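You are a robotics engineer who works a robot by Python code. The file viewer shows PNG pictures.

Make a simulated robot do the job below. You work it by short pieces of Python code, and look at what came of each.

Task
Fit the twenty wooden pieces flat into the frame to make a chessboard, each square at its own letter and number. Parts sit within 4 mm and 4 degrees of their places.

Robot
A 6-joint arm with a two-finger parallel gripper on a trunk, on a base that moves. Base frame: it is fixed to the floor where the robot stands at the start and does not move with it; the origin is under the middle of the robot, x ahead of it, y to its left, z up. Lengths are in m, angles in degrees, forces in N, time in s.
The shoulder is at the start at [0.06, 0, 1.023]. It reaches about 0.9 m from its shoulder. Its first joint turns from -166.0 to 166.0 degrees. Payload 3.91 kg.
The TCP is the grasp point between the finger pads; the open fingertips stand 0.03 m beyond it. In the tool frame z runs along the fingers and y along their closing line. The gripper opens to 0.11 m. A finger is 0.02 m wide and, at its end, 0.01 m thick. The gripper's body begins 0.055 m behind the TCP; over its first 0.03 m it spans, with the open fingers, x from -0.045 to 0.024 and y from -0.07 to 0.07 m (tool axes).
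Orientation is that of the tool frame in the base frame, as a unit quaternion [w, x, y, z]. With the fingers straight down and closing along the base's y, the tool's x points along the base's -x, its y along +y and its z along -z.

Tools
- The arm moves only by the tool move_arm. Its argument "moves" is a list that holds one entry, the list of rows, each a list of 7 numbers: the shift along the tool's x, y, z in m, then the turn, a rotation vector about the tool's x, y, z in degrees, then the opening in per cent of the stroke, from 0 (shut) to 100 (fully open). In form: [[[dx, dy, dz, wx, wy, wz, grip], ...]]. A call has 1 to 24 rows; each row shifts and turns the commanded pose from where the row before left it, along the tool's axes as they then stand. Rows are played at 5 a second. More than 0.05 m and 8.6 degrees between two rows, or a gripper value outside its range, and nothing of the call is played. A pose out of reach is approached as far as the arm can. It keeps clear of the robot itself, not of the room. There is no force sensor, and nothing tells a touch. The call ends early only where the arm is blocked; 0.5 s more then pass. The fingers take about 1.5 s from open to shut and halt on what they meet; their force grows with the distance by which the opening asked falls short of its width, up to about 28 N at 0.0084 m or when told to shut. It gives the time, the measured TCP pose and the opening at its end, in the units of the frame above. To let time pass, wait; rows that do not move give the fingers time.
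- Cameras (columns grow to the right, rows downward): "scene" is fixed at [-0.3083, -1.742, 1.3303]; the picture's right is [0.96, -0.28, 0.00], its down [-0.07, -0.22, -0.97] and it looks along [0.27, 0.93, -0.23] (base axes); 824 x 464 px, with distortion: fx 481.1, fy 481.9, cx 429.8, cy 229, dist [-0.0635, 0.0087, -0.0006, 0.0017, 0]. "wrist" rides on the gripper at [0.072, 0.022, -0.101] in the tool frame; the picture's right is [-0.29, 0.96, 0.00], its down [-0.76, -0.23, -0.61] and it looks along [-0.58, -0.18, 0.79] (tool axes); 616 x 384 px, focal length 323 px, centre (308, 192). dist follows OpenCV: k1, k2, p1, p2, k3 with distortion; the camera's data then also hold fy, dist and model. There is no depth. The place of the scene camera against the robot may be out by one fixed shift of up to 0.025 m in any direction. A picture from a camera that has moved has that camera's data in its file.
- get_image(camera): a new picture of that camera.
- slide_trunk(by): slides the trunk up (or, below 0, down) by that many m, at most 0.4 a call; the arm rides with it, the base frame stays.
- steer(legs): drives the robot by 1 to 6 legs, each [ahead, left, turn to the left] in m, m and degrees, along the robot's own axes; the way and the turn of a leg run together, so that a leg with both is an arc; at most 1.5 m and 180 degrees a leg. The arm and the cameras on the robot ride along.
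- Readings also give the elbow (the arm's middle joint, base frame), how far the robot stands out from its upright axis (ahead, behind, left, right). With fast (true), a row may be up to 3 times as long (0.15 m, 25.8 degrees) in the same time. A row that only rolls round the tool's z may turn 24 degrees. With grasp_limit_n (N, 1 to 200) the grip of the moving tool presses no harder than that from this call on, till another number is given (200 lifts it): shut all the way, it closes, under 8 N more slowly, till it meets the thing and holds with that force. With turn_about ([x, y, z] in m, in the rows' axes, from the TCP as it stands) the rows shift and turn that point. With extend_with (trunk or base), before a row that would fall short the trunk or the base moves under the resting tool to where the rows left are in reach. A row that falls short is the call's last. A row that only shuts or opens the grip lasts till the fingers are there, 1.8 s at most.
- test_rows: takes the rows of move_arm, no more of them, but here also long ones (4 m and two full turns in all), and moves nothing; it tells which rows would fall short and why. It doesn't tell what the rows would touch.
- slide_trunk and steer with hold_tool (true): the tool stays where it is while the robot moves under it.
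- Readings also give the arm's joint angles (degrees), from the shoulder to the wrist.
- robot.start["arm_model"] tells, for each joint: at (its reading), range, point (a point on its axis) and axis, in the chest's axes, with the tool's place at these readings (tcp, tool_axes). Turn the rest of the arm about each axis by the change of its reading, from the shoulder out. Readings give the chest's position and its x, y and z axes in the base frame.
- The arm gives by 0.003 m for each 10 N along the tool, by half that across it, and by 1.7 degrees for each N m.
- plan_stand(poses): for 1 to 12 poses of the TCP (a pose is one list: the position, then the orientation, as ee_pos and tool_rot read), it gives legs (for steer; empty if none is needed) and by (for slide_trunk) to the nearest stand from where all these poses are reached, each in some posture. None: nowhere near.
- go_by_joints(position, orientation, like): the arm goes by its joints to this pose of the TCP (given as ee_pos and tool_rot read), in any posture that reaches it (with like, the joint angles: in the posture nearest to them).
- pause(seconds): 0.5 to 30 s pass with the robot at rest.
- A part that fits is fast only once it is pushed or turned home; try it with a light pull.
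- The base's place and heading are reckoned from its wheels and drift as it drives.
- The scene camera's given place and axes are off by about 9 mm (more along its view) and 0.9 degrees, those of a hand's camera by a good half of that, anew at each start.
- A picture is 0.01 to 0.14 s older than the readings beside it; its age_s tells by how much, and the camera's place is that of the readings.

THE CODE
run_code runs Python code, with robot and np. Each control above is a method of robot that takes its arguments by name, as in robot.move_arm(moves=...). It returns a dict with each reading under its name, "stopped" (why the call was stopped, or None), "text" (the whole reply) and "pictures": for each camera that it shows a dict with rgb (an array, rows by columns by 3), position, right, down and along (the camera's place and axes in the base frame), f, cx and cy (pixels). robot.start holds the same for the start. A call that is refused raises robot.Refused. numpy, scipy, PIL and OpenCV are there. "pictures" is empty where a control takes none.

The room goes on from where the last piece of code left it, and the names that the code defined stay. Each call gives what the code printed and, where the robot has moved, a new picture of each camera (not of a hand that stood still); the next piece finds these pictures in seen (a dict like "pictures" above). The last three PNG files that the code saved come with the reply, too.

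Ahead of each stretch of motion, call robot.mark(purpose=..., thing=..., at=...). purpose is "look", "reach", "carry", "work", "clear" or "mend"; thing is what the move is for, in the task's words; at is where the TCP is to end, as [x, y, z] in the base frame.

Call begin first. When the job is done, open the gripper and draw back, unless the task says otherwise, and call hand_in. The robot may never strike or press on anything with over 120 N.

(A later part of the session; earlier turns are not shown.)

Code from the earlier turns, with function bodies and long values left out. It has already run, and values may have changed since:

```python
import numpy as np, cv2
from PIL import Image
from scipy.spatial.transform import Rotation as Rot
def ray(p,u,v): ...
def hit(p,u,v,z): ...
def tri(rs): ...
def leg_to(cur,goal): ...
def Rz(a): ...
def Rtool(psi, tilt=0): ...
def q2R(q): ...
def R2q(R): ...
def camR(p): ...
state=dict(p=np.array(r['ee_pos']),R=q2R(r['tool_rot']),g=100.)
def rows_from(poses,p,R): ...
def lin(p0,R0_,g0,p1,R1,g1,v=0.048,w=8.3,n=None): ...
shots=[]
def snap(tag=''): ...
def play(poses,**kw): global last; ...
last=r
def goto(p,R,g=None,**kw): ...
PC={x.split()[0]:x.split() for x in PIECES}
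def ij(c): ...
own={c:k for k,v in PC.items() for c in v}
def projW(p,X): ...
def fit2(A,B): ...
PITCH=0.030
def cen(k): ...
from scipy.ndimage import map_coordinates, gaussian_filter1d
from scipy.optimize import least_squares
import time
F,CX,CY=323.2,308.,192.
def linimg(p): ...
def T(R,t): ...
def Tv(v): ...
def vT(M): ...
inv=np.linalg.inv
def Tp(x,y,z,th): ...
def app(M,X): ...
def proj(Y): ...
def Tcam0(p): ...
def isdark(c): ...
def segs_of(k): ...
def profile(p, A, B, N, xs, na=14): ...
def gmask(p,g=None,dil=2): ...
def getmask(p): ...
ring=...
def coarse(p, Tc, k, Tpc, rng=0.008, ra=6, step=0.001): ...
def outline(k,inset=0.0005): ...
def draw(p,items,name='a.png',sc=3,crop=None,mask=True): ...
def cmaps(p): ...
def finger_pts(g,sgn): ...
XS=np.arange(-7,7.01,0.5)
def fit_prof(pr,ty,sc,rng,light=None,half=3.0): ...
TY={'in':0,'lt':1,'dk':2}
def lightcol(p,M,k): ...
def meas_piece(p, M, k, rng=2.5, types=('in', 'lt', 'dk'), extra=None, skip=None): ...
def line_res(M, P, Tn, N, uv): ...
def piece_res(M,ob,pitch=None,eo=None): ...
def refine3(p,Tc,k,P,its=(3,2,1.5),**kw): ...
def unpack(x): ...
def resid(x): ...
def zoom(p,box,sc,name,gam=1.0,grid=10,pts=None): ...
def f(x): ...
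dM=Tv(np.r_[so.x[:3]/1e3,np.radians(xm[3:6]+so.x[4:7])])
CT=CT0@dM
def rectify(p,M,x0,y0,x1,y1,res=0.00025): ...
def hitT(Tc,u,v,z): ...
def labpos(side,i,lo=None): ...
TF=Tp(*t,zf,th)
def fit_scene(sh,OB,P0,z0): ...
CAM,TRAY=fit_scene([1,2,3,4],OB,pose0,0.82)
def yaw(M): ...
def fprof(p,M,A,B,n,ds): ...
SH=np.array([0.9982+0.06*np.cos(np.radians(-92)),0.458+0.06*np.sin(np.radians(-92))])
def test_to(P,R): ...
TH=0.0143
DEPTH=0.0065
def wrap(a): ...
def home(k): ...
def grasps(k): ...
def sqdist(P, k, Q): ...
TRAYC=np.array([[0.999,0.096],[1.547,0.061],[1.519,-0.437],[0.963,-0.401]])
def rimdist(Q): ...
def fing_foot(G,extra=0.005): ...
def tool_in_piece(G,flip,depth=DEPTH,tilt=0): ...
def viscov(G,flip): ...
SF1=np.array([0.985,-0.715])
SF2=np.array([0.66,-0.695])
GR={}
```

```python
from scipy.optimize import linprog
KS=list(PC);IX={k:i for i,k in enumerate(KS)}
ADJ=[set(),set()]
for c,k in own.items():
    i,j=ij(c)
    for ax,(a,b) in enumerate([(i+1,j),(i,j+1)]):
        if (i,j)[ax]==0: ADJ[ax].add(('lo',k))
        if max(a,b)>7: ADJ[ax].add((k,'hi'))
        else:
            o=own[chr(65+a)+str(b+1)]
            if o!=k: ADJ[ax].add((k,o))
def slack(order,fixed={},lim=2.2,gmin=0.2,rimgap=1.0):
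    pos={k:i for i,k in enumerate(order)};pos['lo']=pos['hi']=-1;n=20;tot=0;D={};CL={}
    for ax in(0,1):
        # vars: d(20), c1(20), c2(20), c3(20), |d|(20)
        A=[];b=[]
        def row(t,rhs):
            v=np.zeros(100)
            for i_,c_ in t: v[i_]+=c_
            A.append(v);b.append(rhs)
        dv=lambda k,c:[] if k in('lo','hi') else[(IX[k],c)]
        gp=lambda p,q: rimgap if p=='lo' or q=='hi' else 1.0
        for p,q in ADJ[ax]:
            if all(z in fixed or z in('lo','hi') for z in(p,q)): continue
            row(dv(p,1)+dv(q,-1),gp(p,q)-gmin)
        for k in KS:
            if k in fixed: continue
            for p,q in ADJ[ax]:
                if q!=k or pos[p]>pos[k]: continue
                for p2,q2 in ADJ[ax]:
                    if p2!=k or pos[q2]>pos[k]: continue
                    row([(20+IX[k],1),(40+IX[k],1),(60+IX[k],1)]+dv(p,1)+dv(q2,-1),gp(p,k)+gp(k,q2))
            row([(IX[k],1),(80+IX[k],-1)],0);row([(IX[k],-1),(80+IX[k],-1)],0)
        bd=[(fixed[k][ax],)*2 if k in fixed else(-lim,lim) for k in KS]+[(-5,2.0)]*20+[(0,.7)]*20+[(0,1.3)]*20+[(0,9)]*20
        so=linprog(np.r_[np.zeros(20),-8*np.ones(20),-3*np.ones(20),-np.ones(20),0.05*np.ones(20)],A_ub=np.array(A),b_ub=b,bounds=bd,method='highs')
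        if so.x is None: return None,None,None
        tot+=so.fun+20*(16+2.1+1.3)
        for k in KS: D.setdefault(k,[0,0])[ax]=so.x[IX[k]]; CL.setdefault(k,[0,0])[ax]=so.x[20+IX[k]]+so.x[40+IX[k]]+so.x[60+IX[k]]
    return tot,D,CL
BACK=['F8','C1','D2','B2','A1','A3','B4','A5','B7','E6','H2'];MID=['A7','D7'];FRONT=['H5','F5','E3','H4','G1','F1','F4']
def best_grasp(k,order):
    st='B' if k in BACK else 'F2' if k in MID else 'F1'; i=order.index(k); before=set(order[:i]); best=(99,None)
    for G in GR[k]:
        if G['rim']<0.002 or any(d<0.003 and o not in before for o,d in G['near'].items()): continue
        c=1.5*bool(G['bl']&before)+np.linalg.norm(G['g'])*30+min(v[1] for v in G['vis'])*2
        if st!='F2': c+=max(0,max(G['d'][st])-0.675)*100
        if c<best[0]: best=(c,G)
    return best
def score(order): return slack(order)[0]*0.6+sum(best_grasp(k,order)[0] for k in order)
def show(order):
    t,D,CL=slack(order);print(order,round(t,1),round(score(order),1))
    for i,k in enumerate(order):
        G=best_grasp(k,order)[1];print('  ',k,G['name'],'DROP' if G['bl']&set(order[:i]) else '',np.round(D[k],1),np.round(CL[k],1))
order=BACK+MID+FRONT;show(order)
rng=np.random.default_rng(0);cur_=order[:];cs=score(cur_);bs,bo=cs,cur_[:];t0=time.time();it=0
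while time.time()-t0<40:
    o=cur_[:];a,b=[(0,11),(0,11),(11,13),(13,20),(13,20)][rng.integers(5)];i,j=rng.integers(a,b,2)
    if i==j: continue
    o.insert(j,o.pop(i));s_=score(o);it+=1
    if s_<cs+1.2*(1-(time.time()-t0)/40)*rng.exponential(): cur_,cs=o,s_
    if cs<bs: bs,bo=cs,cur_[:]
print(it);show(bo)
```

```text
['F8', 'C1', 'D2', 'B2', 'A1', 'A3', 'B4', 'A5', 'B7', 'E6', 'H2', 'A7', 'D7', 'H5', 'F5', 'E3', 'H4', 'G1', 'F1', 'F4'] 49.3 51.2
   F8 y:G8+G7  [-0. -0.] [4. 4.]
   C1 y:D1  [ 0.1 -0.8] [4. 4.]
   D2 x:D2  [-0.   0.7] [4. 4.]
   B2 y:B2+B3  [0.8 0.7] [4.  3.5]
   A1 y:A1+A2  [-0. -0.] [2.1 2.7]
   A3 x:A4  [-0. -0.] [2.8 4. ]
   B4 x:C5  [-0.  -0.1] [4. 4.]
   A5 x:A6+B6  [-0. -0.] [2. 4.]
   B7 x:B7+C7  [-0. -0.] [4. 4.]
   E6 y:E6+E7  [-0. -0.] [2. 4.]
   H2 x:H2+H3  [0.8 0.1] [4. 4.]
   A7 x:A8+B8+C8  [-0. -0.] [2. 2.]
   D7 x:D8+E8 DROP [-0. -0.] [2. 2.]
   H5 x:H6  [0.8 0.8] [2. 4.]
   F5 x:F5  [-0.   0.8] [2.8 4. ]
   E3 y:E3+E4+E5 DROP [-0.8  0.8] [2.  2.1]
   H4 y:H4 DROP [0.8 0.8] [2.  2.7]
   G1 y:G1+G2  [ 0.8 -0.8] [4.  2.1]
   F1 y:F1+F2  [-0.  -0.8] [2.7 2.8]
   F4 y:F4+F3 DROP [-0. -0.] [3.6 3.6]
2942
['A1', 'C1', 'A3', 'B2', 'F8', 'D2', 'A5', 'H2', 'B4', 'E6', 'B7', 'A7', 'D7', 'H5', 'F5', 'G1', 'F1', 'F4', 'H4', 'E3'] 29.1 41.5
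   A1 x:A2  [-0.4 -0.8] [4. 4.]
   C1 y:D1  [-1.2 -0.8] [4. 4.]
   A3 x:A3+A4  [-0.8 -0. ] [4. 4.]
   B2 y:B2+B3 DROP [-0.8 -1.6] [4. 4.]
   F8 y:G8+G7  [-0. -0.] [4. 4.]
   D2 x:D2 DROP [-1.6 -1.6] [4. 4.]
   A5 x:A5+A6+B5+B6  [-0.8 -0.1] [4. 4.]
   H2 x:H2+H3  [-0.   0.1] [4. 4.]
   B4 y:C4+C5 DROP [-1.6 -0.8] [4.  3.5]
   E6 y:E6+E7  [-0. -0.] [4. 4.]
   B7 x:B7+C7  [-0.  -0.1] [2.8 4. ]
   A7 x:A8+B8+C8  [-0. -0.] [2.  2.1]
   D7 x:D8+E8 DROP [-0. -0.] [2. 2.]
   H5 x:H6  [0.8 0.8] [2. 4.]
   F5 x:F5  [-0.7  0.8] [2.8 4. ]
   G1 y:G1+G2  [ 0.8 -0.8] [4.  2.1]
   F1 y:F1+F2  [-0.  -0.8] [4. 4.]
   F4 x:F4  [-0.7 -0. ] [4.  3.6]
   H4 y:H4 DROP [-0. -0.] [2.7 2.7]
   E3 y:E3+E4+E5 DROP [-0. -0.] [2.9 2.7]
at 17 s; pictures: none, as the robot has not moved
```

```python
def Tmd(v): return Tv(np.r_[np.asarray(v[:3])/1e3,np.radians(v[3:6])])
def mdT(M): v=vT(M); return np.r_[v[:3]*1e3,np.degrees(v[3:])]
SIDES={'T':(0,1),'B':(0,-1),'L':(-1,0),'R':(1,0)}
LABS=[(s_,i) for s_ in 'TBLR' for i in range(8)]
LAB0=np.array([labpos(s_,i,0.1328) for s_,i in LABS])
def boxmask(m,M,k,h=TH,dil=0.0003):
    for c in PC[k]:
        o=(np.array(ij(c))-cen(k))*PITCH; e=0.0145+dil
        Y=app(M,[[o[0]+a,o[1]+b,z] for a in(-e,e+0.0005) for b in(-e,e+0.0005) for z in(0,-h)])
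        if Y[:,2].min()<0.02: continue
        cv2.fillConvexPoly(m,cv2.convexHull(np.round(np.clip(proj(Y),-5000,5000)).astype(np.int32)),1)
    return m
def frame_geom(ob,dim):
    a,b,d=dim/1e3; n=ob[:,:2];t=np.c_[-n[:,1],n[:,0]];ty=ob[:,2].astype(int)
    return np.c_[n*np.array([b,a,a,a])[ty][:,None]+t*ob[:,3:4],np.array([0,0,0,-d])[ty]],np.c_[t,np.zeros(len(ob))]
def meas_frame(p,M,dim,m,rng):
    a,b,d=dim/1e3;cam=inv(M)[:3,3];out=[]
    for n in SIDES.values():
        n=np.array(n,float);t=np.array([-n[1],n[0]]);cn=cam[:2]@n
        tys=[]
        if cn<b-0.004: tys.append((0,b,0))
        if cn>a+0.002: tys.append((1,a,0))
        elif (a-cn)/cam[2]*d*F/np.hypot(cam[2],a-cn)*cam[2]/np.hypot(cam[2],a-cn)>4.5: tys+=[(2,a,0),(3,a,-d)]
        for ty,r_,z in tys:
            for tc in np.arange(-0.13,0.131,0.02) if ty==0 else np.arange(-0.1,0.101,0.02):
                A,B=app(M,[np.r_[n*r_+t*(tc-.01),z],np.r_[n*r_+t*(tc+.01),z]])
                if min(A[2],B[2])<0.03: continue
                u=proj((A+B)/2)
                if not(0<u[0]<616 and 0<u[1]<384) or m[int(u[1]),int(u[0])]: continue
                pr,mid,nn,sc,Ld,G=profile(p,A,B,M[:3,:2]@n,XS,na=24)
                g=G[:,np.abs(XS)<=3].round().astype(int)
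                if g[...,0].min()<1 or g[...,0].max()>614 or g[...,1].min()<1 or g[...,1].max()>382 or m[g[...,1],g[...,0]].any() or sc<0.55: continue
                f=fit_prof(pr*(1 if ty==0 else 6),'any',sc,rng if ty<2 else min(rng,2),half=2.5)
                if f is None or f[1]>0.08 or f[2]<0.15: continue
                co=f[3]
                if ty==0 and co[1,1]<2*co[0,1]: continue
                if ty==1 and not(co[1,0]/co[1,1]>1.3*co[0,0]/co[0,1]): continue
                if ty==2 and co[1,0]<co[0,0]: continue
                if ty==3 and not(co[1,0]/(co[1,1]+1e-3)>1.3*co[0,0]/(co[0,1]+1e-3)): continue
                out.append([*n,ty,tc,*(mid+nn*f[0]),[0.12,0.2,0.3,0.5][ty]+2*f[1]])
    return np.array(out).reshape(-1,7)
_g1,_g2=np.meshgrid(np.arange(-0.013,0.01301,0.0004),np.arange(-0.0104,0.01041,0.0004))
def meas_labels(p,M,lab,m):
    L=linimg(p);out=[]
    for q,(s_,i) in enumerate(LABS):
        c=LAB0[q];Y=app(M,np.r_[c,0])
        if Y[2]<0.03: continue
        u=proj(Y)
        if not(0<u[0]<616 and 0<u[1]<384): continue
        X=np.stack([c[0]+_g1,c[1]+_g2,0*_g1],-1) if s_ in'TB' else np.stack([c[0]+_g2,c[1]+_g1,0*_g1],-1)
        uv=proj(app(M,X));g=uv.round().astype(int)
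        if g[...,0].min()<1 or g[...,0].max()>614 or g[...,1].min()<1 or g[...,1].max()>382 or m[g[...,1],g[...,0]].any(): continue
        sc=np.linalg.svd(np.array([uv[0,1]-uv[0,0],uv[1,0]-uv[0,0]])/0.4)[1].min()
        if sc<0.6: continue
        v=map_coordinates(L[...,2],[uv[...,1],uv[...,0]],order=1);bg=np.percentile(v,20);w=np.clip(v-bg-0.03,0,None)
        if w.max()<0.25: continue
        ce=(X*w[...,None]).sum((0,1))/w.sum()
        edge=max(w[0].mean(),w[-1].mean(),w[:,0].mean(),w[:,-1].mean())/w.mean()
        out.append([q,*proj(app(M,ce)),0.25+1.5*edge])
    return np.array(out).reshape(-1,4)
class Filt:
    def __init__(s): s.x=np.zeros(0);s.P=np.zeros((0,0));s.ix={}
    def add(s,n,x,sd):
        if n in s.ix: s.drop(n)
        x=np.atleast_1d(np.array(x,float));k=len(s.x);s.ix[n]=np.arange(k,k+len(x));s.x=np.r_[s.x,x]
        P=np.zeros((len(s.x),)*2);P[:k,:k]=s.P;P[k:,k:]=np.diag(np.broadcast_to(np.array(sd,float),x.shape)**2);s.P=P
    def drop(s,n):
        keep=np.setdiff1d(np.arange(len(s.x)),s.ix.pop(n));mp={o:i for i,o in enumerate(keep)}
        s.x=s.x[keep];s.P=s.P[np.ix_(keep,keep)];s.ix={k:np.array([mp[i] for i in v]) for k,v in s.ix.items()}
    def noise(s,n,sd): i=s.ix[n];s.P[i,i]+=np.array(sd,float)**2
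    def g(s,n,x=None): return (s.x if x is None else x)[s.ix[n]]
    def sd(s,n): return np.sqrt(np.diag(s.P)[s.ix[n]])
    def solve(s,groups,x):
        # groups: (names, fn(x)->whitened residuals); iterated robust update from the prior s.x,s.P
        Pi=inv(s.P)
        for it in range(5):
            H=Pi.copy();g=Pi@(s.x-x)
            for ids,fn in groups:
                r0=fn(x);J=np.zeros((len(r0),len(ids)))
                for a,i in enumerate(ids):
                    y=x.copy();y[i]+=0.01;J[:,a]=(fn(y)-r0)/0.01
                w=1/(1+(r0/(2.0 if it>1 else 6.0))**2)
                H[np.ix_(ids,ids)]+=J.T@(J*w[:,None]);g[ids]-=J.T@(w*r0)
            x=x+np.linalg.solve(H,g)
        return x,inv(H)
import copy
TF0=TF.copy()
FL=Filt();FL.add('F',np.zeros(6),[3,3,2,.15,.15,1]);FL.add('dim',[120.5,144.5,6],[1,2,1]);FL.add('lab',np.zeros(64),1.0);FL.add('zp',8.3,0.7)
placed=[];held=dict(k=None,M=None)
def Fpose(x=None): return TF0@Tmd(FL.g('F',x))
def Ppose(k,x=None):
    d=FL.g(k,x);h=home(k);return Tp(h[0]+d[0]/1e3,h[1]+d[1]/1e3,FL.g('zp',x)[0]/1e3,d[2])
def Hpose(x=None): return held['M']@Tmd(FL.g('H',x))
def coarse_frame(p,M,m,rng=0.004,ra=0,step=0.0005):
    lt,br=cmaps(p);b=FL.g('dim')[1]/1e3;P=[];C=[]
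    for n in SIDES.values():
        n=np.array(n,float);t=np.array([-n[1],n[0]])
        for tc in np.arange(-0.14,0.141,0.005):
            if inv(M)[:2,3]@n<b:
                for e in(.001,.002): P+=[np.r_[n*(b-e)+t*tc,0],np.r_[n*(b+e)+t*tc,0]];C+=[1,2]
    for q in range(32):
        for dx in(-.004,0,.004):
            for dy in(-.005,0,.005): P.append(np.r_[LAB0[q]+[dx,dy],0]);C.append(3)
    for k in placed:
        for c in PC[k]:
            P+=list(app(Ppose(k),np.c_[ring*1.04+(np.array(ij(c))-cen(k))*PITCH,np.zeros(len(ring))]));C+=[1 if isdark(c) else 0]*len(ring)
    P=np.array(P);C=np.array(C);Y=app(M,P);uv=proj(Y);ok=(Y[:,2]>0.03)&(uv[:,0]>3)&(uv[:,0]<612)&(uv[:,1]>3)&(uv[:,1]<380)
    ok[ok]=m[uv[ok,1].astype(int),uv[ok,0].astype(int)]==0;P=P[ok];C=C[ok]
    if len(P)<20: return np.eye(4)
    wh=cv2.GaussianBlur(np.clip((p['rgb'][...,2].astype(np.float32)-150)/60,0,1),(0,0),3)
    maps=np.stack([lt,br,1-br,wh]);g=np.arange(-rng,rng+1e-9,step);D=np.array([(a,b,0) for a in g for b in g]);best=(-9,);c0=P.mean(0)
    for th in (np.arange(-ra,ra+.01,0.5) if ra else[0]):
        uv=proj(app(M,((P-c0)@Rz(th).T+c0)[None]+D[:,None]));u=np.clip(uv[...,0].round().astype(int),0,615);v=np.clip(uv[...,1].round().astype(int),0,383)
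        sc=np.where(m[v,u]==0,maps[C[None],v,u],0.6).mean(1)-(D**2).sum(1)/rng**2*0.01;i=sc.argmax()
        if sc[i]>best[0]: best=(sc[i],T(Rz(th),c0-Rz(th)@c0+D[i]))
    return best[1]
def observe(p,frame=True,usehand=True,csd=(.9,.9,.9,.13,.13,.13),crng=0.004,cra=0,hrng=0.002,verbose=True,png=None,skip=()):
    Tc0=Tcam0(p)@dM;FL.add('C',np.zeros(6),csd);x=FL.x.copy();I=FL.ix;hk=held['k']
    Cam=lambda x:Tc0@Tmd(FL.g('C',x));MF=lambda x:inv(Cam(x))@Fpose(x)
    if hk and usehand and hrng:
        H1,sc,vis=coarse(p,np.eye(4),hk,Hpose(x),rng=hrng,ra=1.5,step=0.0005);x[I['H']]=mdT(inv(held['M'])@H1)
    for it,rng in enumerate((3.5,2.2,1.5)):
        gs=[];info={};mh=np.zeros((384,616),np.uint8)
        if hk: mh=cv2.dilate(boxmask(mh,Hpose(x),hk),np.ones((3,3),np.uint8))
        if hk and usehand:
            ob=meas_piece(p,Hpose(x),hk,rng)
            if len(ob): gs.append((I['H'],lambda x,ob=ob:piece_res(Hpose(x),ob)/ob[:,8]));info['held']=gs[-1][1]
        if frame:
            m0=getmask(p)|mh
            if it==0 and crng:
                D=coarse_frame(p,MF(x),m0,crng,cra,max(0.0005,crng/12))
                if crng>0.006: x[I['F']]=mdT(inv(TF0)@Fpose(x)@D)
                else: x[I['C']]=mdT(inv(Tc0)@Fpose(x)@inv(MF(x)@D))
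            m=np.zeros((384,616),np.uint8);M=MF(x)
            for k in placed: boxmask(m,M@Ppose(k,x),k)
            m=m0|cv2.dilate(m,np.ones((3,3),np.uint8));cf=np.r_[I['C'],I['F']]
            ob=meas_frame(p,M,FL.g('dim',x),m,rng)
            if len(ob): gs.append((np.r_[cf,I['dim']],lambda x,ob=ob:line_res(MF(x),*frame_geom(ob,FL.g('dim',x)),None,ob[:,4:6])/ob[:,6]));info['edges']=gs[-1][1];p['fob']=ob
            ob=meas_labels(p,M,None,m)
            if len(ob):
                q=ob[:,0].astype(int)
                gs.append((np.r_[cf,I['lab'][2*q],I['lab'][2*q+1]],lambda x,ob=ob,q=q:((proj(app(MF(x),np.c_[LAB0[q]+FL.g('lab',x).reshape(-1,2)[q]/1e3,np.zeros(len(q))]))-ob[:,1:3])/ob[:,3:4]).ravel()));info['labels']=gs[-1][1]
            for k in placed:
                if k in skip: continue
                def nb(c,n):
                    a,b=np.round(c+cen(k)+n).astype(int);return 0<=a<8 and 0<=b<8 and own[chr(65+a)+str(b+1)] in placed+[hk] and own[chr(65+a)+str(b+1)]!=k
                ob=meas_piece(p,M@Ppose(k,x),k,rng,extra=mh,skip=lambda c,n,ty:ty=='lt' and nb(c,n))
                for o in ob:
                    if nb(o[:2],o[2:4]): o[8]+=0.35
                if len(ob): gs.append((np.r_[cf,I[k],I['zp']],lambda x,ob=ob,k=k:piece_res(MF(x)@Ppose(k,x),ob)/ob[:,8]));info[k]=gs[-1][1]
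        x,P=FL.solve(gs,x)
    FL.x,FL.P=x,P;p['cam']=Cam(x);p['MF']=MF(x);p['dC']=FL.g('C').copy()
    if hk: p['H']=Hpose()
    if verbose: print('  obs',{k:(len(f(x)),round(float(np.sqrt(np.mean(f(x)**2))),1)) for k,f in info.items()},'dC',FL.g('C').round(2),('H',FL.g('H').round(2),FL.sd('H').round(2)) if hk else '')
    if png: overlay(p,png)
    return p
def sq(h,z=0): c=[(-h,-h),(h,-h),(h,h),(-h,h)];return np.array([[np.r_[np.array(c[i])+(np.array(c[(i+1)%4])-c[i])*a,z] for a in(u,u+.125)] for i in range(4) for u in np.arange(0,1,.125)])
def overlay(p,name,sc=3,crop=(0,0,616,300)):
    a,b,d=FL.g('dim')/1e3;it=[(p['MF'],sq(a),(0,255,255)),(p['MF'],sq(b),(0,255,255))]+[(p['MF']@Ppose(k),outline(k),(255,0,0)) for k in placed]
    if held['k']: it.append((Hpose(),outline(held['k']),(0,255,0)))
    draw(p,it,name,sc,crop)
t0=time.time()
for i in(0,1,4):
    observe(shots[i],png='t%d.png'%i,crng=0.004);print(FL.g('F').round(2),FL.g('dim').round(2),FL.sd('dim').round(2),time.time()-t0)
```

```text
obs {'edges': (14, 0.5), 'labels': (10, 0.1)} dC [ 0.06  0.09 -0.   -0.01  0.01  0.  ] 
[-0.56  0.87 -0.29 -0.01  0.   -0.21] [119.95 145.45   6.  ] [0.46 0.55 1.  ] 1.1514313220977783
  obs {'edges': (11, 0.6), 'labels': (2, 0.2)} dC [-0.11 -0.08 -0.13  0.   -0.04  0.01] 
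[-0.27  0.41 -0.55  0.   -0.01 -0.2 ] [120.18 145.55   6.  ] [0.42 0.47 1.  ] 2.0333173274993896
  obs {'edges': (9, 0.9), 'labels': (6, 0.1)} dC [-0.06  0.11 -0.23 -0.04 -0.04  0.06] 
[-0.16  0.4  -0.65  0.02  0.05 -0.16] [120.36 145.51   6.  ] [0.35 0.42 1.  ] 2.879908800125122
at 17 s; pictures: t0.png, t1.png, t4.png
```

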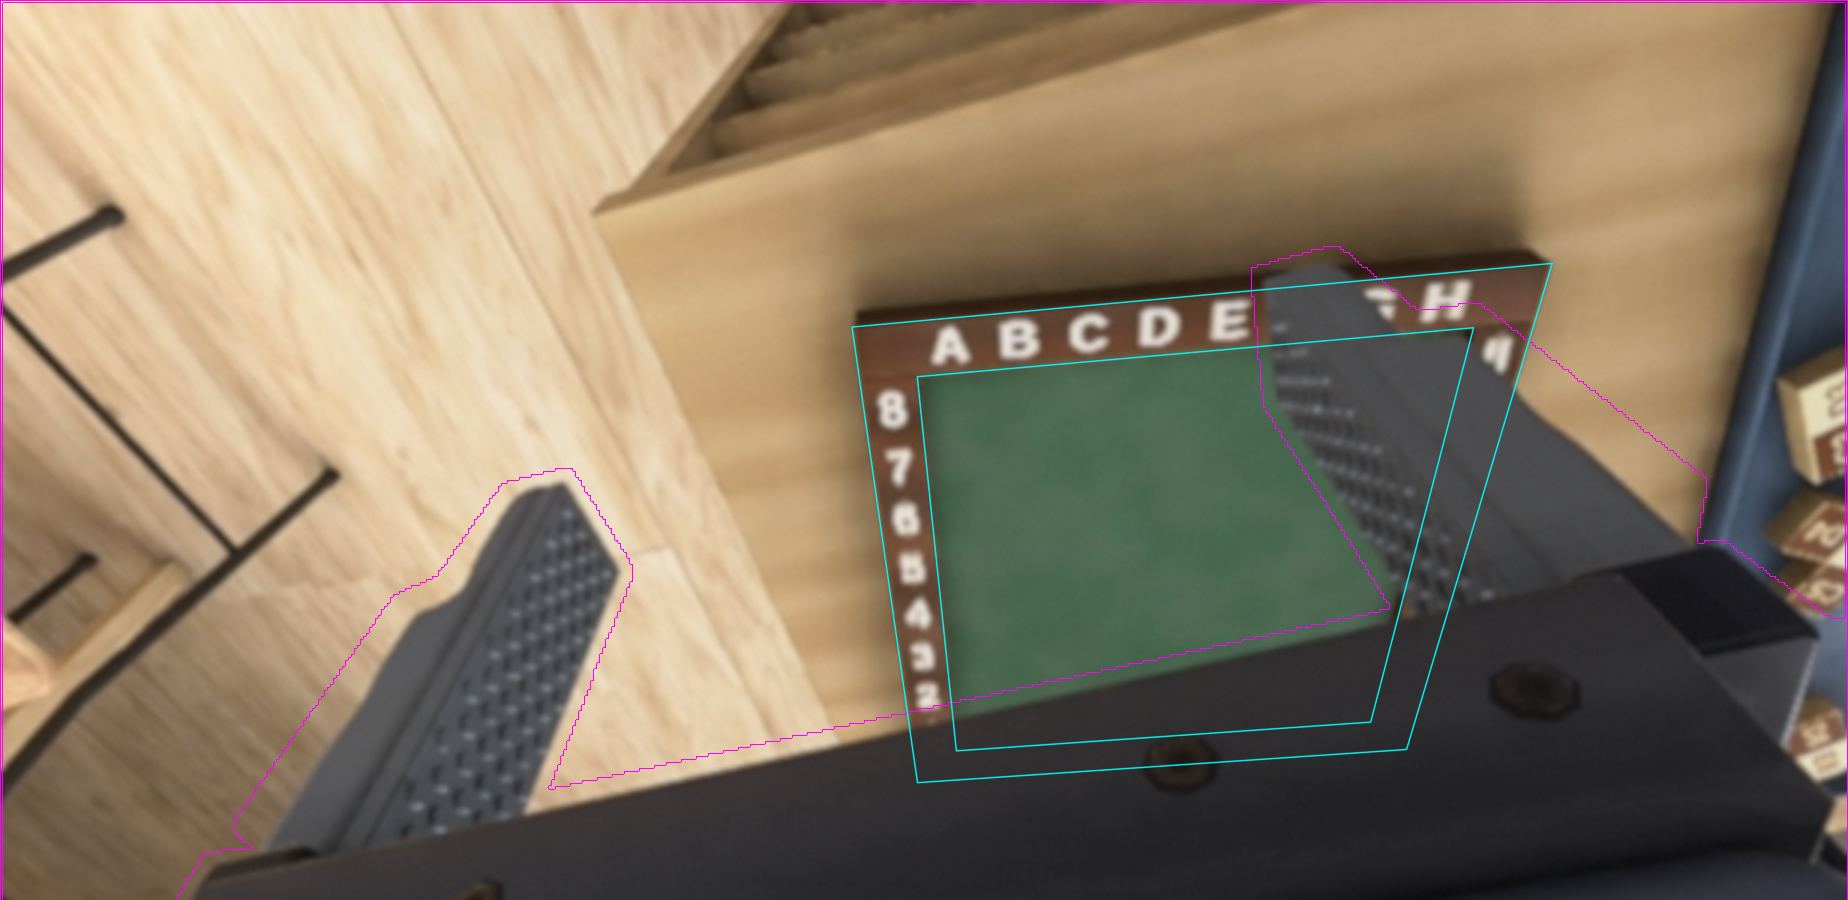

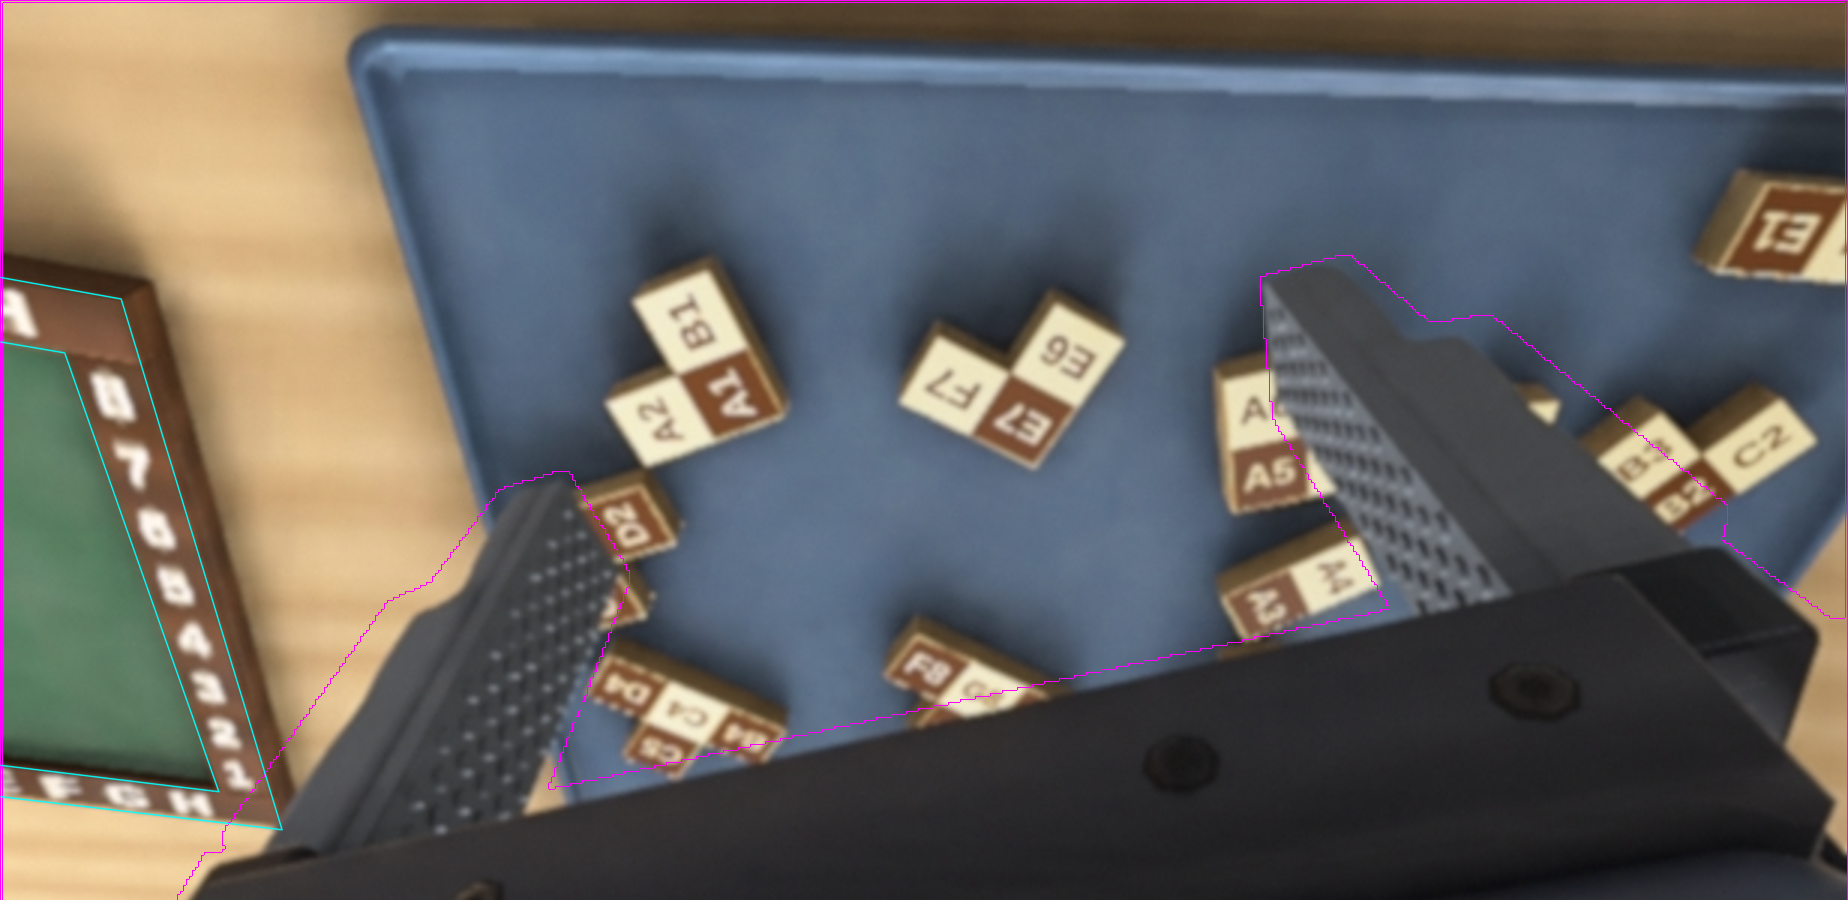

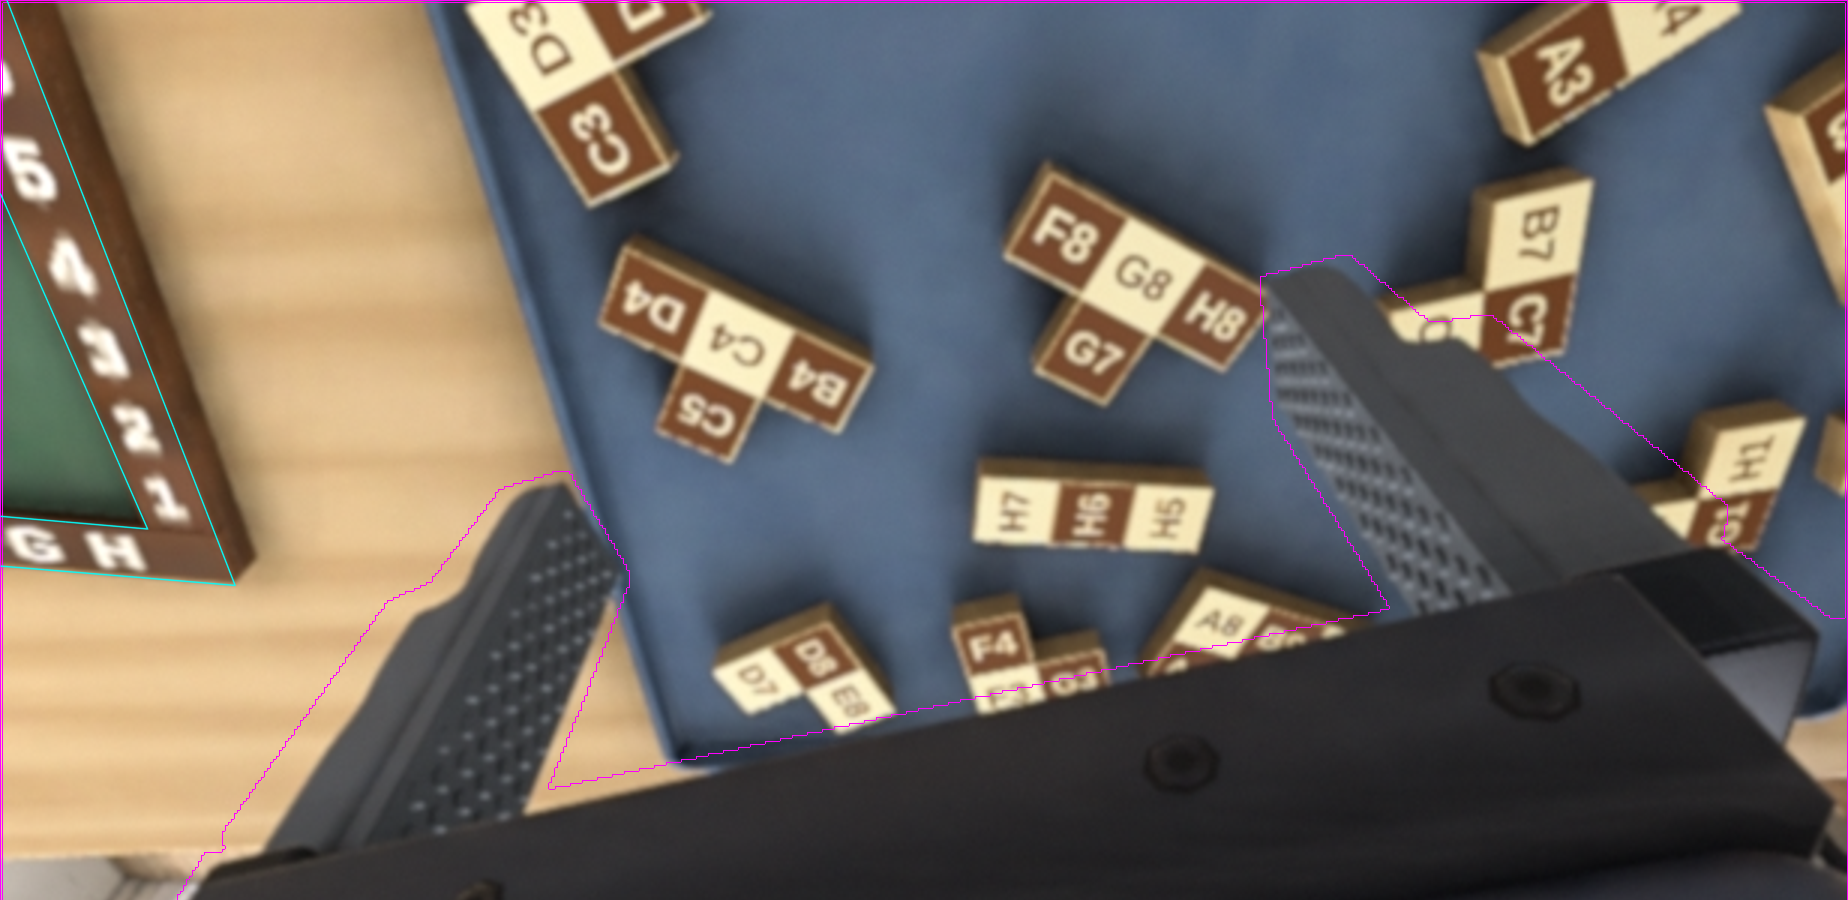

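```python
def pct(w): return float(np.clip(w/0.11*100,0,100))
def cmdT(): return T(state['R'],state['p'])
def psi_of(R): return np.degrees(np.arctan2(R[1,1],R[0,1]))-90
def azim(P): return np.degrees(np.arctan2(P[1]-SH[1],P[0]-SH[0]))
def j6_of(M): return wrap(azim(M[:3,3])-psi_of(M[:3,:3]))
def ease(t,a=0.22):
    t=np.asarray(t,float);v=1/(1-a)
    return np.where(t<a,v*t*t/(2*a),np.where(t>1-a,1-v*(1-t)**2/(2*a),v*(t-a/2)))
def arc(M0,M1,g0,g1,bump=0.02,gspan=(0,0.8)):
    # flowing path; the wrist turns the way that its range allows
    p0,p1=M0[:3,3],M1[:3,3];a0,a1=psi_of(M0[:3,:3]),psi_of(M1[:3,:3])
    da=wrap(azim(p1)-azim(p0))-(j6_of(M1)-j6_of(M0))
    Q0=Rz(-a0)@M0[:3,:3];Q1=Rz(-a1)@M1[:3,:3];rv=Rot.from_matrix(Q0.T@Q1).as_rotvec()
    for fast,vm,wm in((False,0.049,8.5),(True,0.06,13.5)):
        for n in range(3,23):
            t=np.arange(1,n+1)/n;u=ease(t);out=[]
            for ti,ui in zip(t,u):
                P=p0+(p1-p0)*ui;P[2]+=bump*np.sin(np.pi*ti)**1.0
                out.append((P,Rz(a0+da*ui)@Q0@Rot.from_rotvec(rv*ui).as_matrix(),g0+(g1-g0)*float(np.clip((ti-gspan[0])/(gspan[1]-gspan[0]),0,1))))
            rw=np.array(rows_from(out,p0,M0[:3,:3]))
            if np.linalg.norm(rw[:,:3],axis=1).max()<vm and np.linalg.norm(rw[:,3:6],axis=1).max()<wm: return out,fast
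    raise Exception('too long')
def up(M,h): M=M.copy();M[2,3]+=h;return M
def ps_(M,g): return (M[:3,3].copy(),M[:3,:3].copy(),g)
def checked(ps,fast=False,**kw):
    t=robot.test_rows(moves=[rows_from(ps,state['p'],state['R'])])['text']
    if 'every row' not in t: raise Exception(t)
    if fast: kw['fast']=True
    r_=play(ps,**kw)
    if r_['stopped']: raise Exception('stopped '+str(r_['stopped']))
    return r_
def getG(k,name): return [G for G in GR[k] if G['name']==name][0]
LOG=[]
def see_tray(p,k,rng=0.005,ra=3,others=True):
    # fit the camera's tilt/height with all pieces in view, return the target's pose in the camera
    Tc=Tcam0(p)@dM;P1,sc,vis=coarse(p,Tc,k,TRAY[k],rng=rng,ra=ra,step=max(0.0007,rng/10));M=inv(Tc)@P1
    for r_ in(3.5,2,1.5):
        ob=meas_piece(p,M,k,r_);M0=inv(Tc)@P1
        x=least_squares(lambda x:np.r_[piece_res(M0@Tmd(x),ob)/ob[:,8],x/[5,5,2,.15,.15,5]],mdT(inv(M0)@M),loss='soft_l1').x;M=M0@Tmd(x)
    print('  tray',k,'score %.2f vis %.2f n %d rms %.2f'%(sc,vis,len(ob),piece_res(M,ob).std()),'shift',mdT(inv(TRAY[k])@Tc@M).round(2))
    assert len(ob)>=6 and piece_res(M,ob).std()<0.4
    p['tray']=(k,M,ob);return M
job={}
def reach(k,name,flip,depth=DEPTH,tilt=0,lift=0,clear=0.012,h=0.022):
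    G=getG(k,name);job.clear();job.update(k=k,G=G,flip=flip,depth=depth,tilt=tilt,TP=tool_in_piece(G,flip,depth,tilt),op=pct(G['w']+clear))
    Mg=TRAY[k]@job['TP'];M1=up(Mg,depth+h);M0=cmdT()
    robot.mark(purpose='reach',thing='wooden piece '+'-'.join(PC[k]),at=Mg[:3,3].round(4).tolist())
    pre=[ps_(up(M0,lift),state['g'])] if lift else[]
    ps,fast=arc(up(M0,lift),M1,state['g'],job['op'],bump=0.02,gspan=(0.1,0.8));checked(pre+ps,fast)
    p=snap('pre '+k);p['cmd']=cmdT();job['pre']=p;job['Mpre']=see_tray(p,k);return p
print(j6_of(cmdT()),last['joint angles'])
p=reach('F8','y:G8+G7',0)
draw(p,[(job['Mpre'],outline('F8'),(0,255,0))],'a.png',crop=(0,0,616,300))
print('piece in tool vs wanted',mdT(CT@job['Mpre']@job['TP']).round(2))
```

```text
3.2045371117470722 [-14.9, 41.1, 0.0, 57.6, 0.2, 81.4, 2.6]
t 19.1 pos [1.1782, -0.1955, 0.8718] err mm [ 0.5 -2.2 -0.6] deg [ 0.29 -0.21 -0.01] grip 0.0708 J [-18.8, 63.3, 0.0, 45.3, 0.3, 71.5, -39.0]
  tray F8 score 1.00 vis 1.00 n 17 rms 0.83 shift [ 4.8  3.4  0.   0.  -0.   0. ]
Traceback (most recent call last):
  File "code29", line 53, in <module>
    p=reach('F8','y:G8+G7',0)
  File "code29", line 51, in reach
    p=snap('pre '+k);p['cmd']=cmdT();job['pre']=p;job['Mpre']=see_tray(p,k);return p
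                                                              ~~~~~~~~^^^^^
  File "code29", line 42, in see_tray
    assert len(ob)>=6 and piece_res(M,ob).std()<0.4
           ^^^^^^^^^^^^^^^^^^^^^^^^^^^^^^^^^^^^^^^^
AssertionError
at 19 s; pictures: scene, wrist
```

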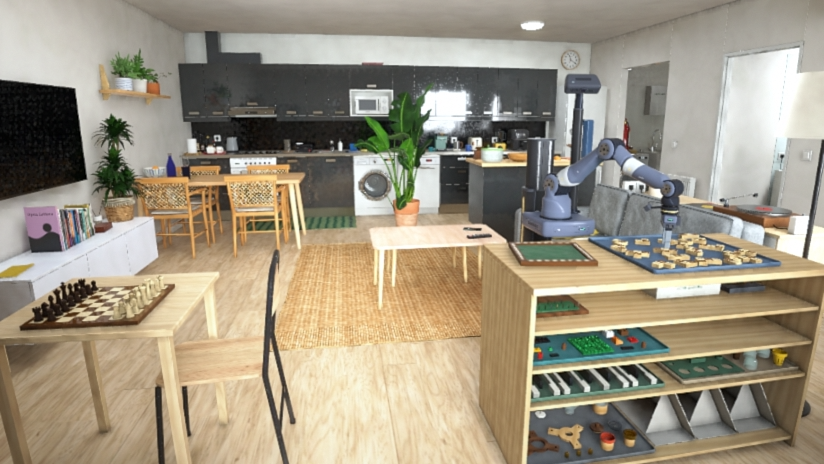

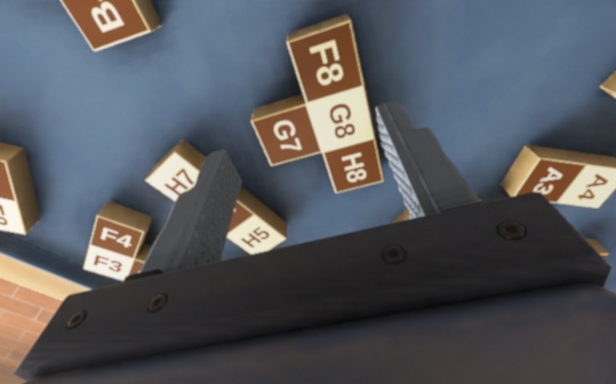

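```python
def gn(fn,x,pr,its=6,x0=None):
    x=np.array(x,float);pr=np.array(pr,float);x0=np.zeros(len(x)) if x0 is None else x0
    for it in range(its):
        r0=fn(x);J=np.array([(fn(x+np.eye(len(x))[a]*0.01)-r0)/0.01 for a in range(len(x))]).T
        w=1/(1+(r0/(2. if it>1 else 6.))**2);H=J.T@(J*w[:,None])+np.diag(1/pr**2)
        x=x+np.linalg.solve(H,-J.T@(w*r0)-(x-x0)/pr**2)
    return x,inv(H)
ring=np.array([(a,b) for d in(0.0132,0.0118) for t in np.linspace(-1,1,5) for a,b in[(d,t*d),(-d,t*d),(t*d,d),(t*d,-d)]])
def see_tray(p,k,rng=0.007,ra=3):
    Tc=Tcam0(p)@dM;P1,sc,vis=coarse(p,Tc,k,TRAY[k],rng=rng,ra=ra,step=max(0.0006,rng/12));M=M0=inv(Tc)@P1;x=np.zeros(6)
    for r_ in(3.5,2.5,1.5):
        ob=meas_piece(p,M,k,r_)
        x,C=gn(lambda x:piece_res(M0@Tmd(x),ob)/ob[:,8],x,[5,5,2,.15,.15,5]);M=M0@Tmd(x)
    print('  tray',k,'score %.2f vis %.2f n %d rms %.2f'%(sc,vis,len(ob),piece_res(M,ob).std()),'shift',mdT(inv(TRAY[k])@Tc@M).round(2))
    assert len(ob)>=6 and piece_res(M,ob).std()<0.4
    p['tray']=(k,M,ob);return M
p=shots[-1];job['Mpre']=see_tray(p,'F8')
for k in('H5','F4','A3'):
    try: see_tray(p,k)
    except Exception as e: print(e)
see_tray(p,'F8')
draw(p,[(job['Mpre'],outline('F8'),(0,255,0))],'a.png',crop=(0,0,616,300))
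print('piece in tool vs wanted',mdT(CT@job['Mpre']@job['TP']).round(2))
g=last['grip_width'];tips=np.array([[x_,y_,0.03] for y_ in(-g/2-.00015,g/2+.00015) for x_ in(0.00954,-0.00954)]);print(proj(app(inv(CT),tips)))
Image.fromarray(np.hstack([zoom(p,(190,135,260,215),10,None,0.7,pts=proj(app(inv(CT),tips))),zoom(p,(360,90,430,170),10,None,0.9,pts=proj(app(inv(CT),tips)))])).save('b.png')
```

```text
tray F8 score 0.89 vis 1.00 n 25 rms 0.09 shift [4.66 2.75 1.13 0.01 0.03 0.  ]
  tray H5 score 0.83 vis 0.43 n 6 rms 0.06 shift [ 1.15 -5.22  1.92 -0.03 -0.01 -0.32]
  tray F4 score 0.72 vis 0.59 n 9 rms 0.11 shift [ 5.41 -2.06  0.75  0.   -0.01  0.08]
  tray A3 score 0.82 vis 0.45 n 4 rms 0.06 shift [ 3.36  6.   -0.25  0.   -0.   -0.03]

  tray F8 score 0.89 vis 1.00 n 25 rms 0.09 shift [4.66 2.75 1.13 0.01 0.03 0.  ]
piece in tool vs wanted [-3.31  4.79 27.94  0.34  0.14 -0.04]
[[224.6363344  148.8660715 ]
 [241.36981552 180.56641353]
 [374.4681332  105.97532439]
 [381.58755351 143.37103724]]
at 19 s; pictures: a.png, b.png
```

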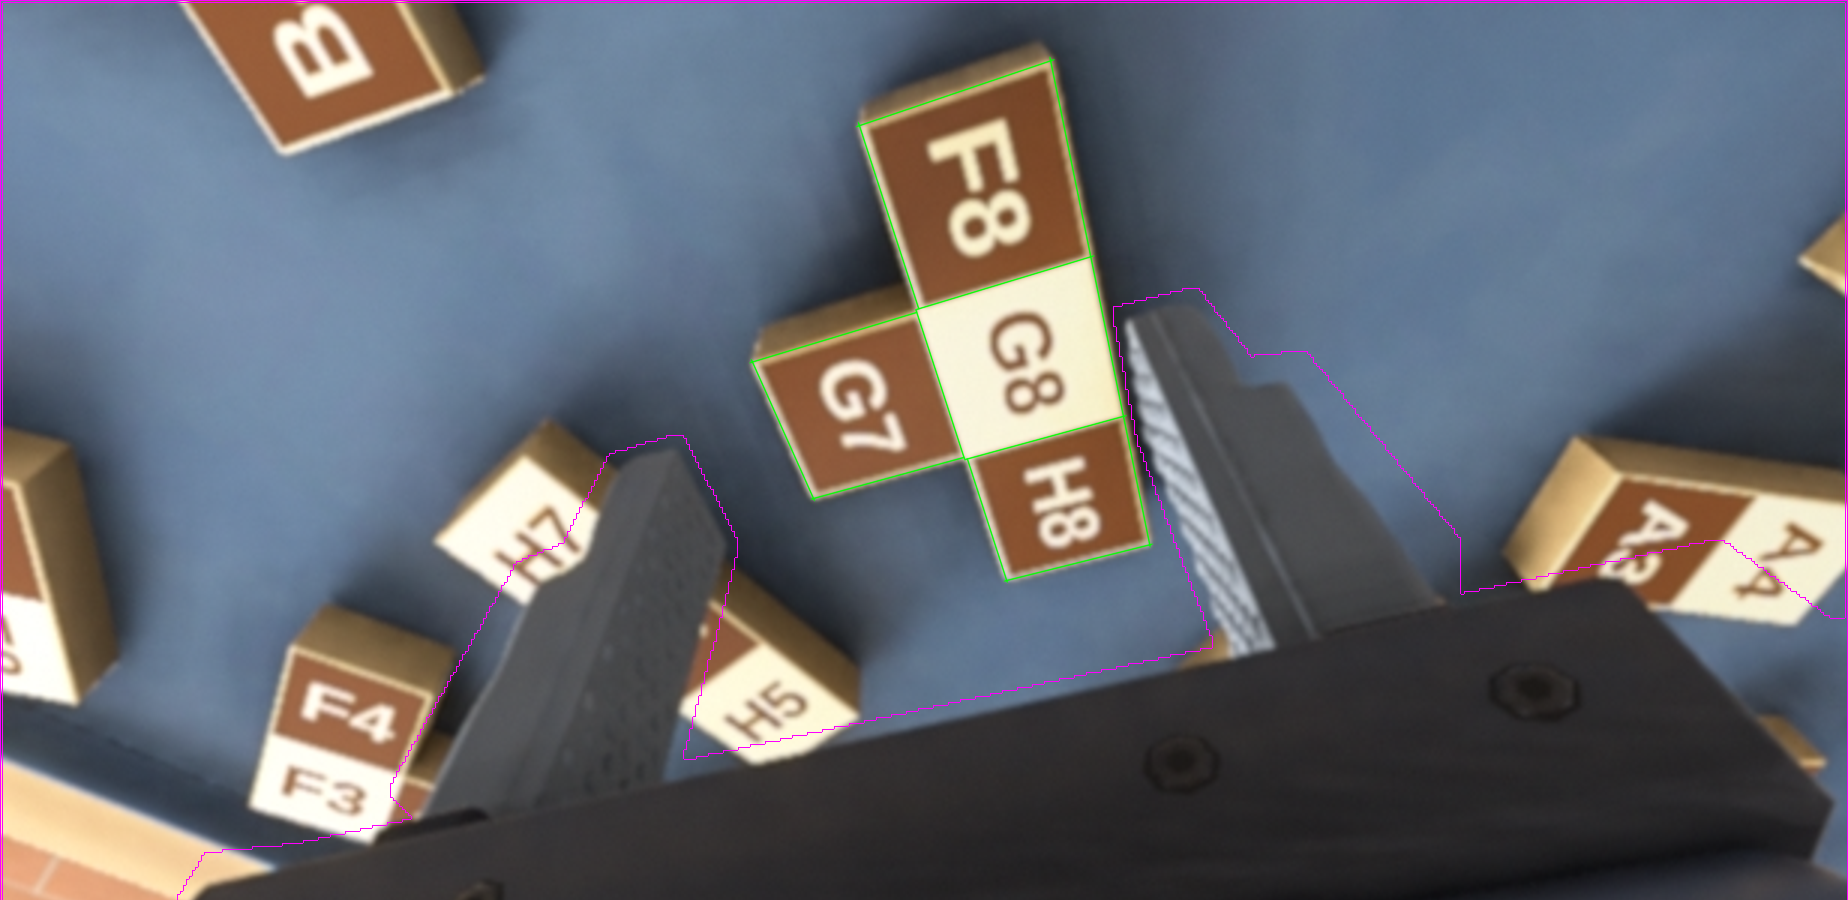

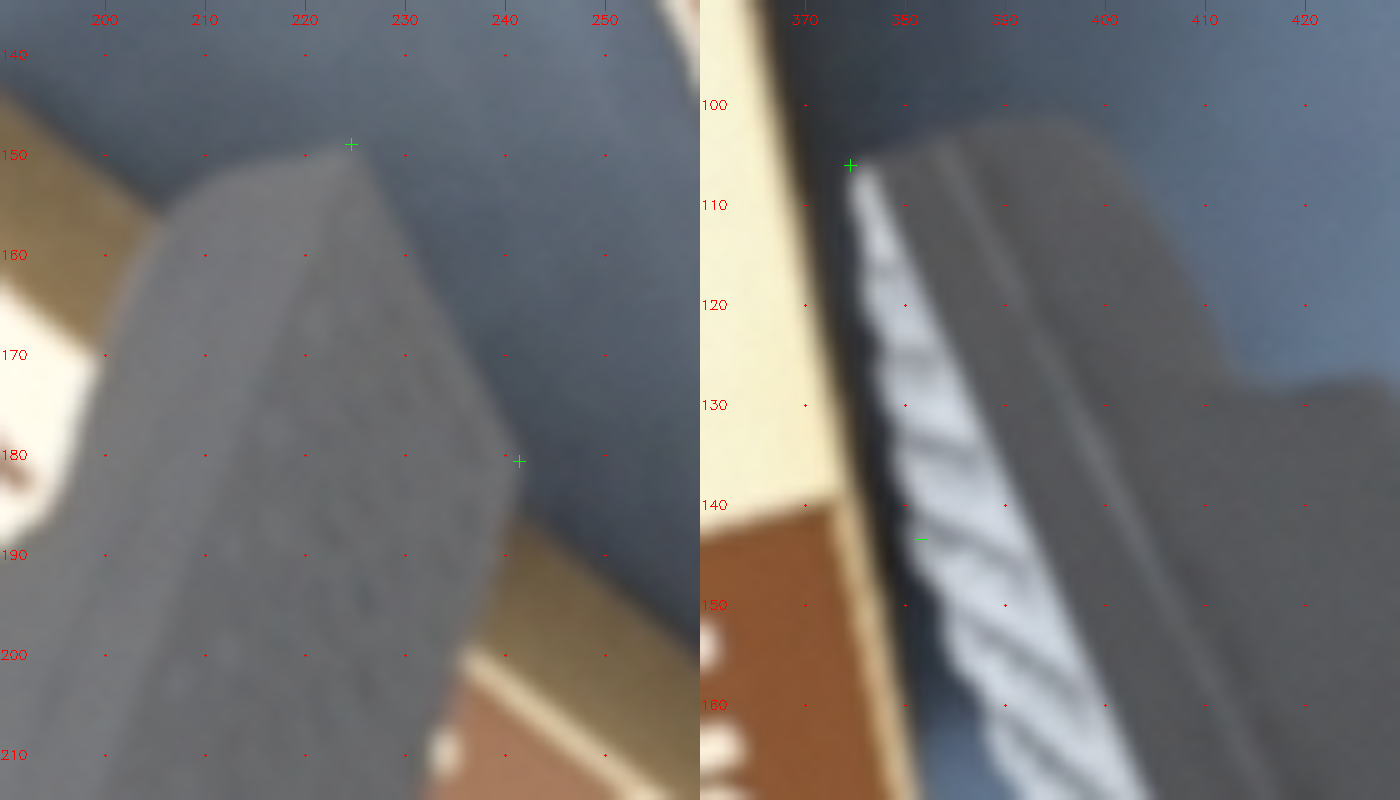

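```python
print(last['robot x, y, heading'],last['chest position'],last['chest axes'],last['trunk travel left (down, up)'])
def step_to(Mtool_rel):
    return cmdT()@Mtool_rel
def descend(frac=0.5):
    D=CT@job['Mpre']@job['TP'];M0=cmdT();M1=M0@D;g=state['g']
    mid=M1.copy();mid[2,3]=M1[2,3]+(M0[2,3]-M1[2,3])*0.6
    low=M1.copy();low[2,3]+=0.004
    checked([ps_(mid,g),ps_(low,g),ps_(M1,g)])
    p=snap('low '+job['k']);p['cmd']=cmdT();job['low']=p
    k=job['k'];M0=inv(CT)@inv(job['TP']);M,sc,vis=coarse(p,np.eye(4),k,M0,rng=0.003,ra=1.5,step=0.0005);x=mdT(inv(M0)@M)
    for r_ in(3.5,2.5,1.5):
        ob=meas_piece(p,M0@Tmd(x),k,r_);x,C=gn(lambda x:piece_res(M0@Tmd(x),ob)/ob[:,8],x,[5,5,2,.4,.4,3])
    job['Mlow']=M0@Tmd(x);p['tray']=(k,job['Mlow'],ob)
    print('  low n %d rms %.2f'%(len(ob),piece_res(job['Mlow'],ob).std()),'tool-frame error',mdT(CT@job['Mlow']@job['TP']).round(2),'shift',mdT(inv(TRAY[k])@Tcam0(p)@dM@job['Mlow']).round(2));return p
p=descend()
```

```text
[0.9982, 0.458, -92.0] [1.0001, 0.4603, 1.0232] [[-0.0354, -0.9994, -0.0012], [0.9994, -0.0354, -0.001], [0.0009, -0.0013, 1.0]] [-0.463, 0.127]
t 19.9 pos [1.1828, -0.192, 0.8436] err mm [-0.4 -0.8 -0.8] deg [ 0.08  0.08 -0.09] grip 0.0708 J [-19.5, 65.2, 0.0, 46.6, -0.5, 68.2, -38.0]
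  low n 23 rms 0.15 tool-frame error [-1.35 -0.35  0.17 -0.27 -0.17 -0.02] shift [ 3.06  3.18 -0.01 -0.02  0.12 -0.1 ]
at 20 s; pictures: scene, wrist
```

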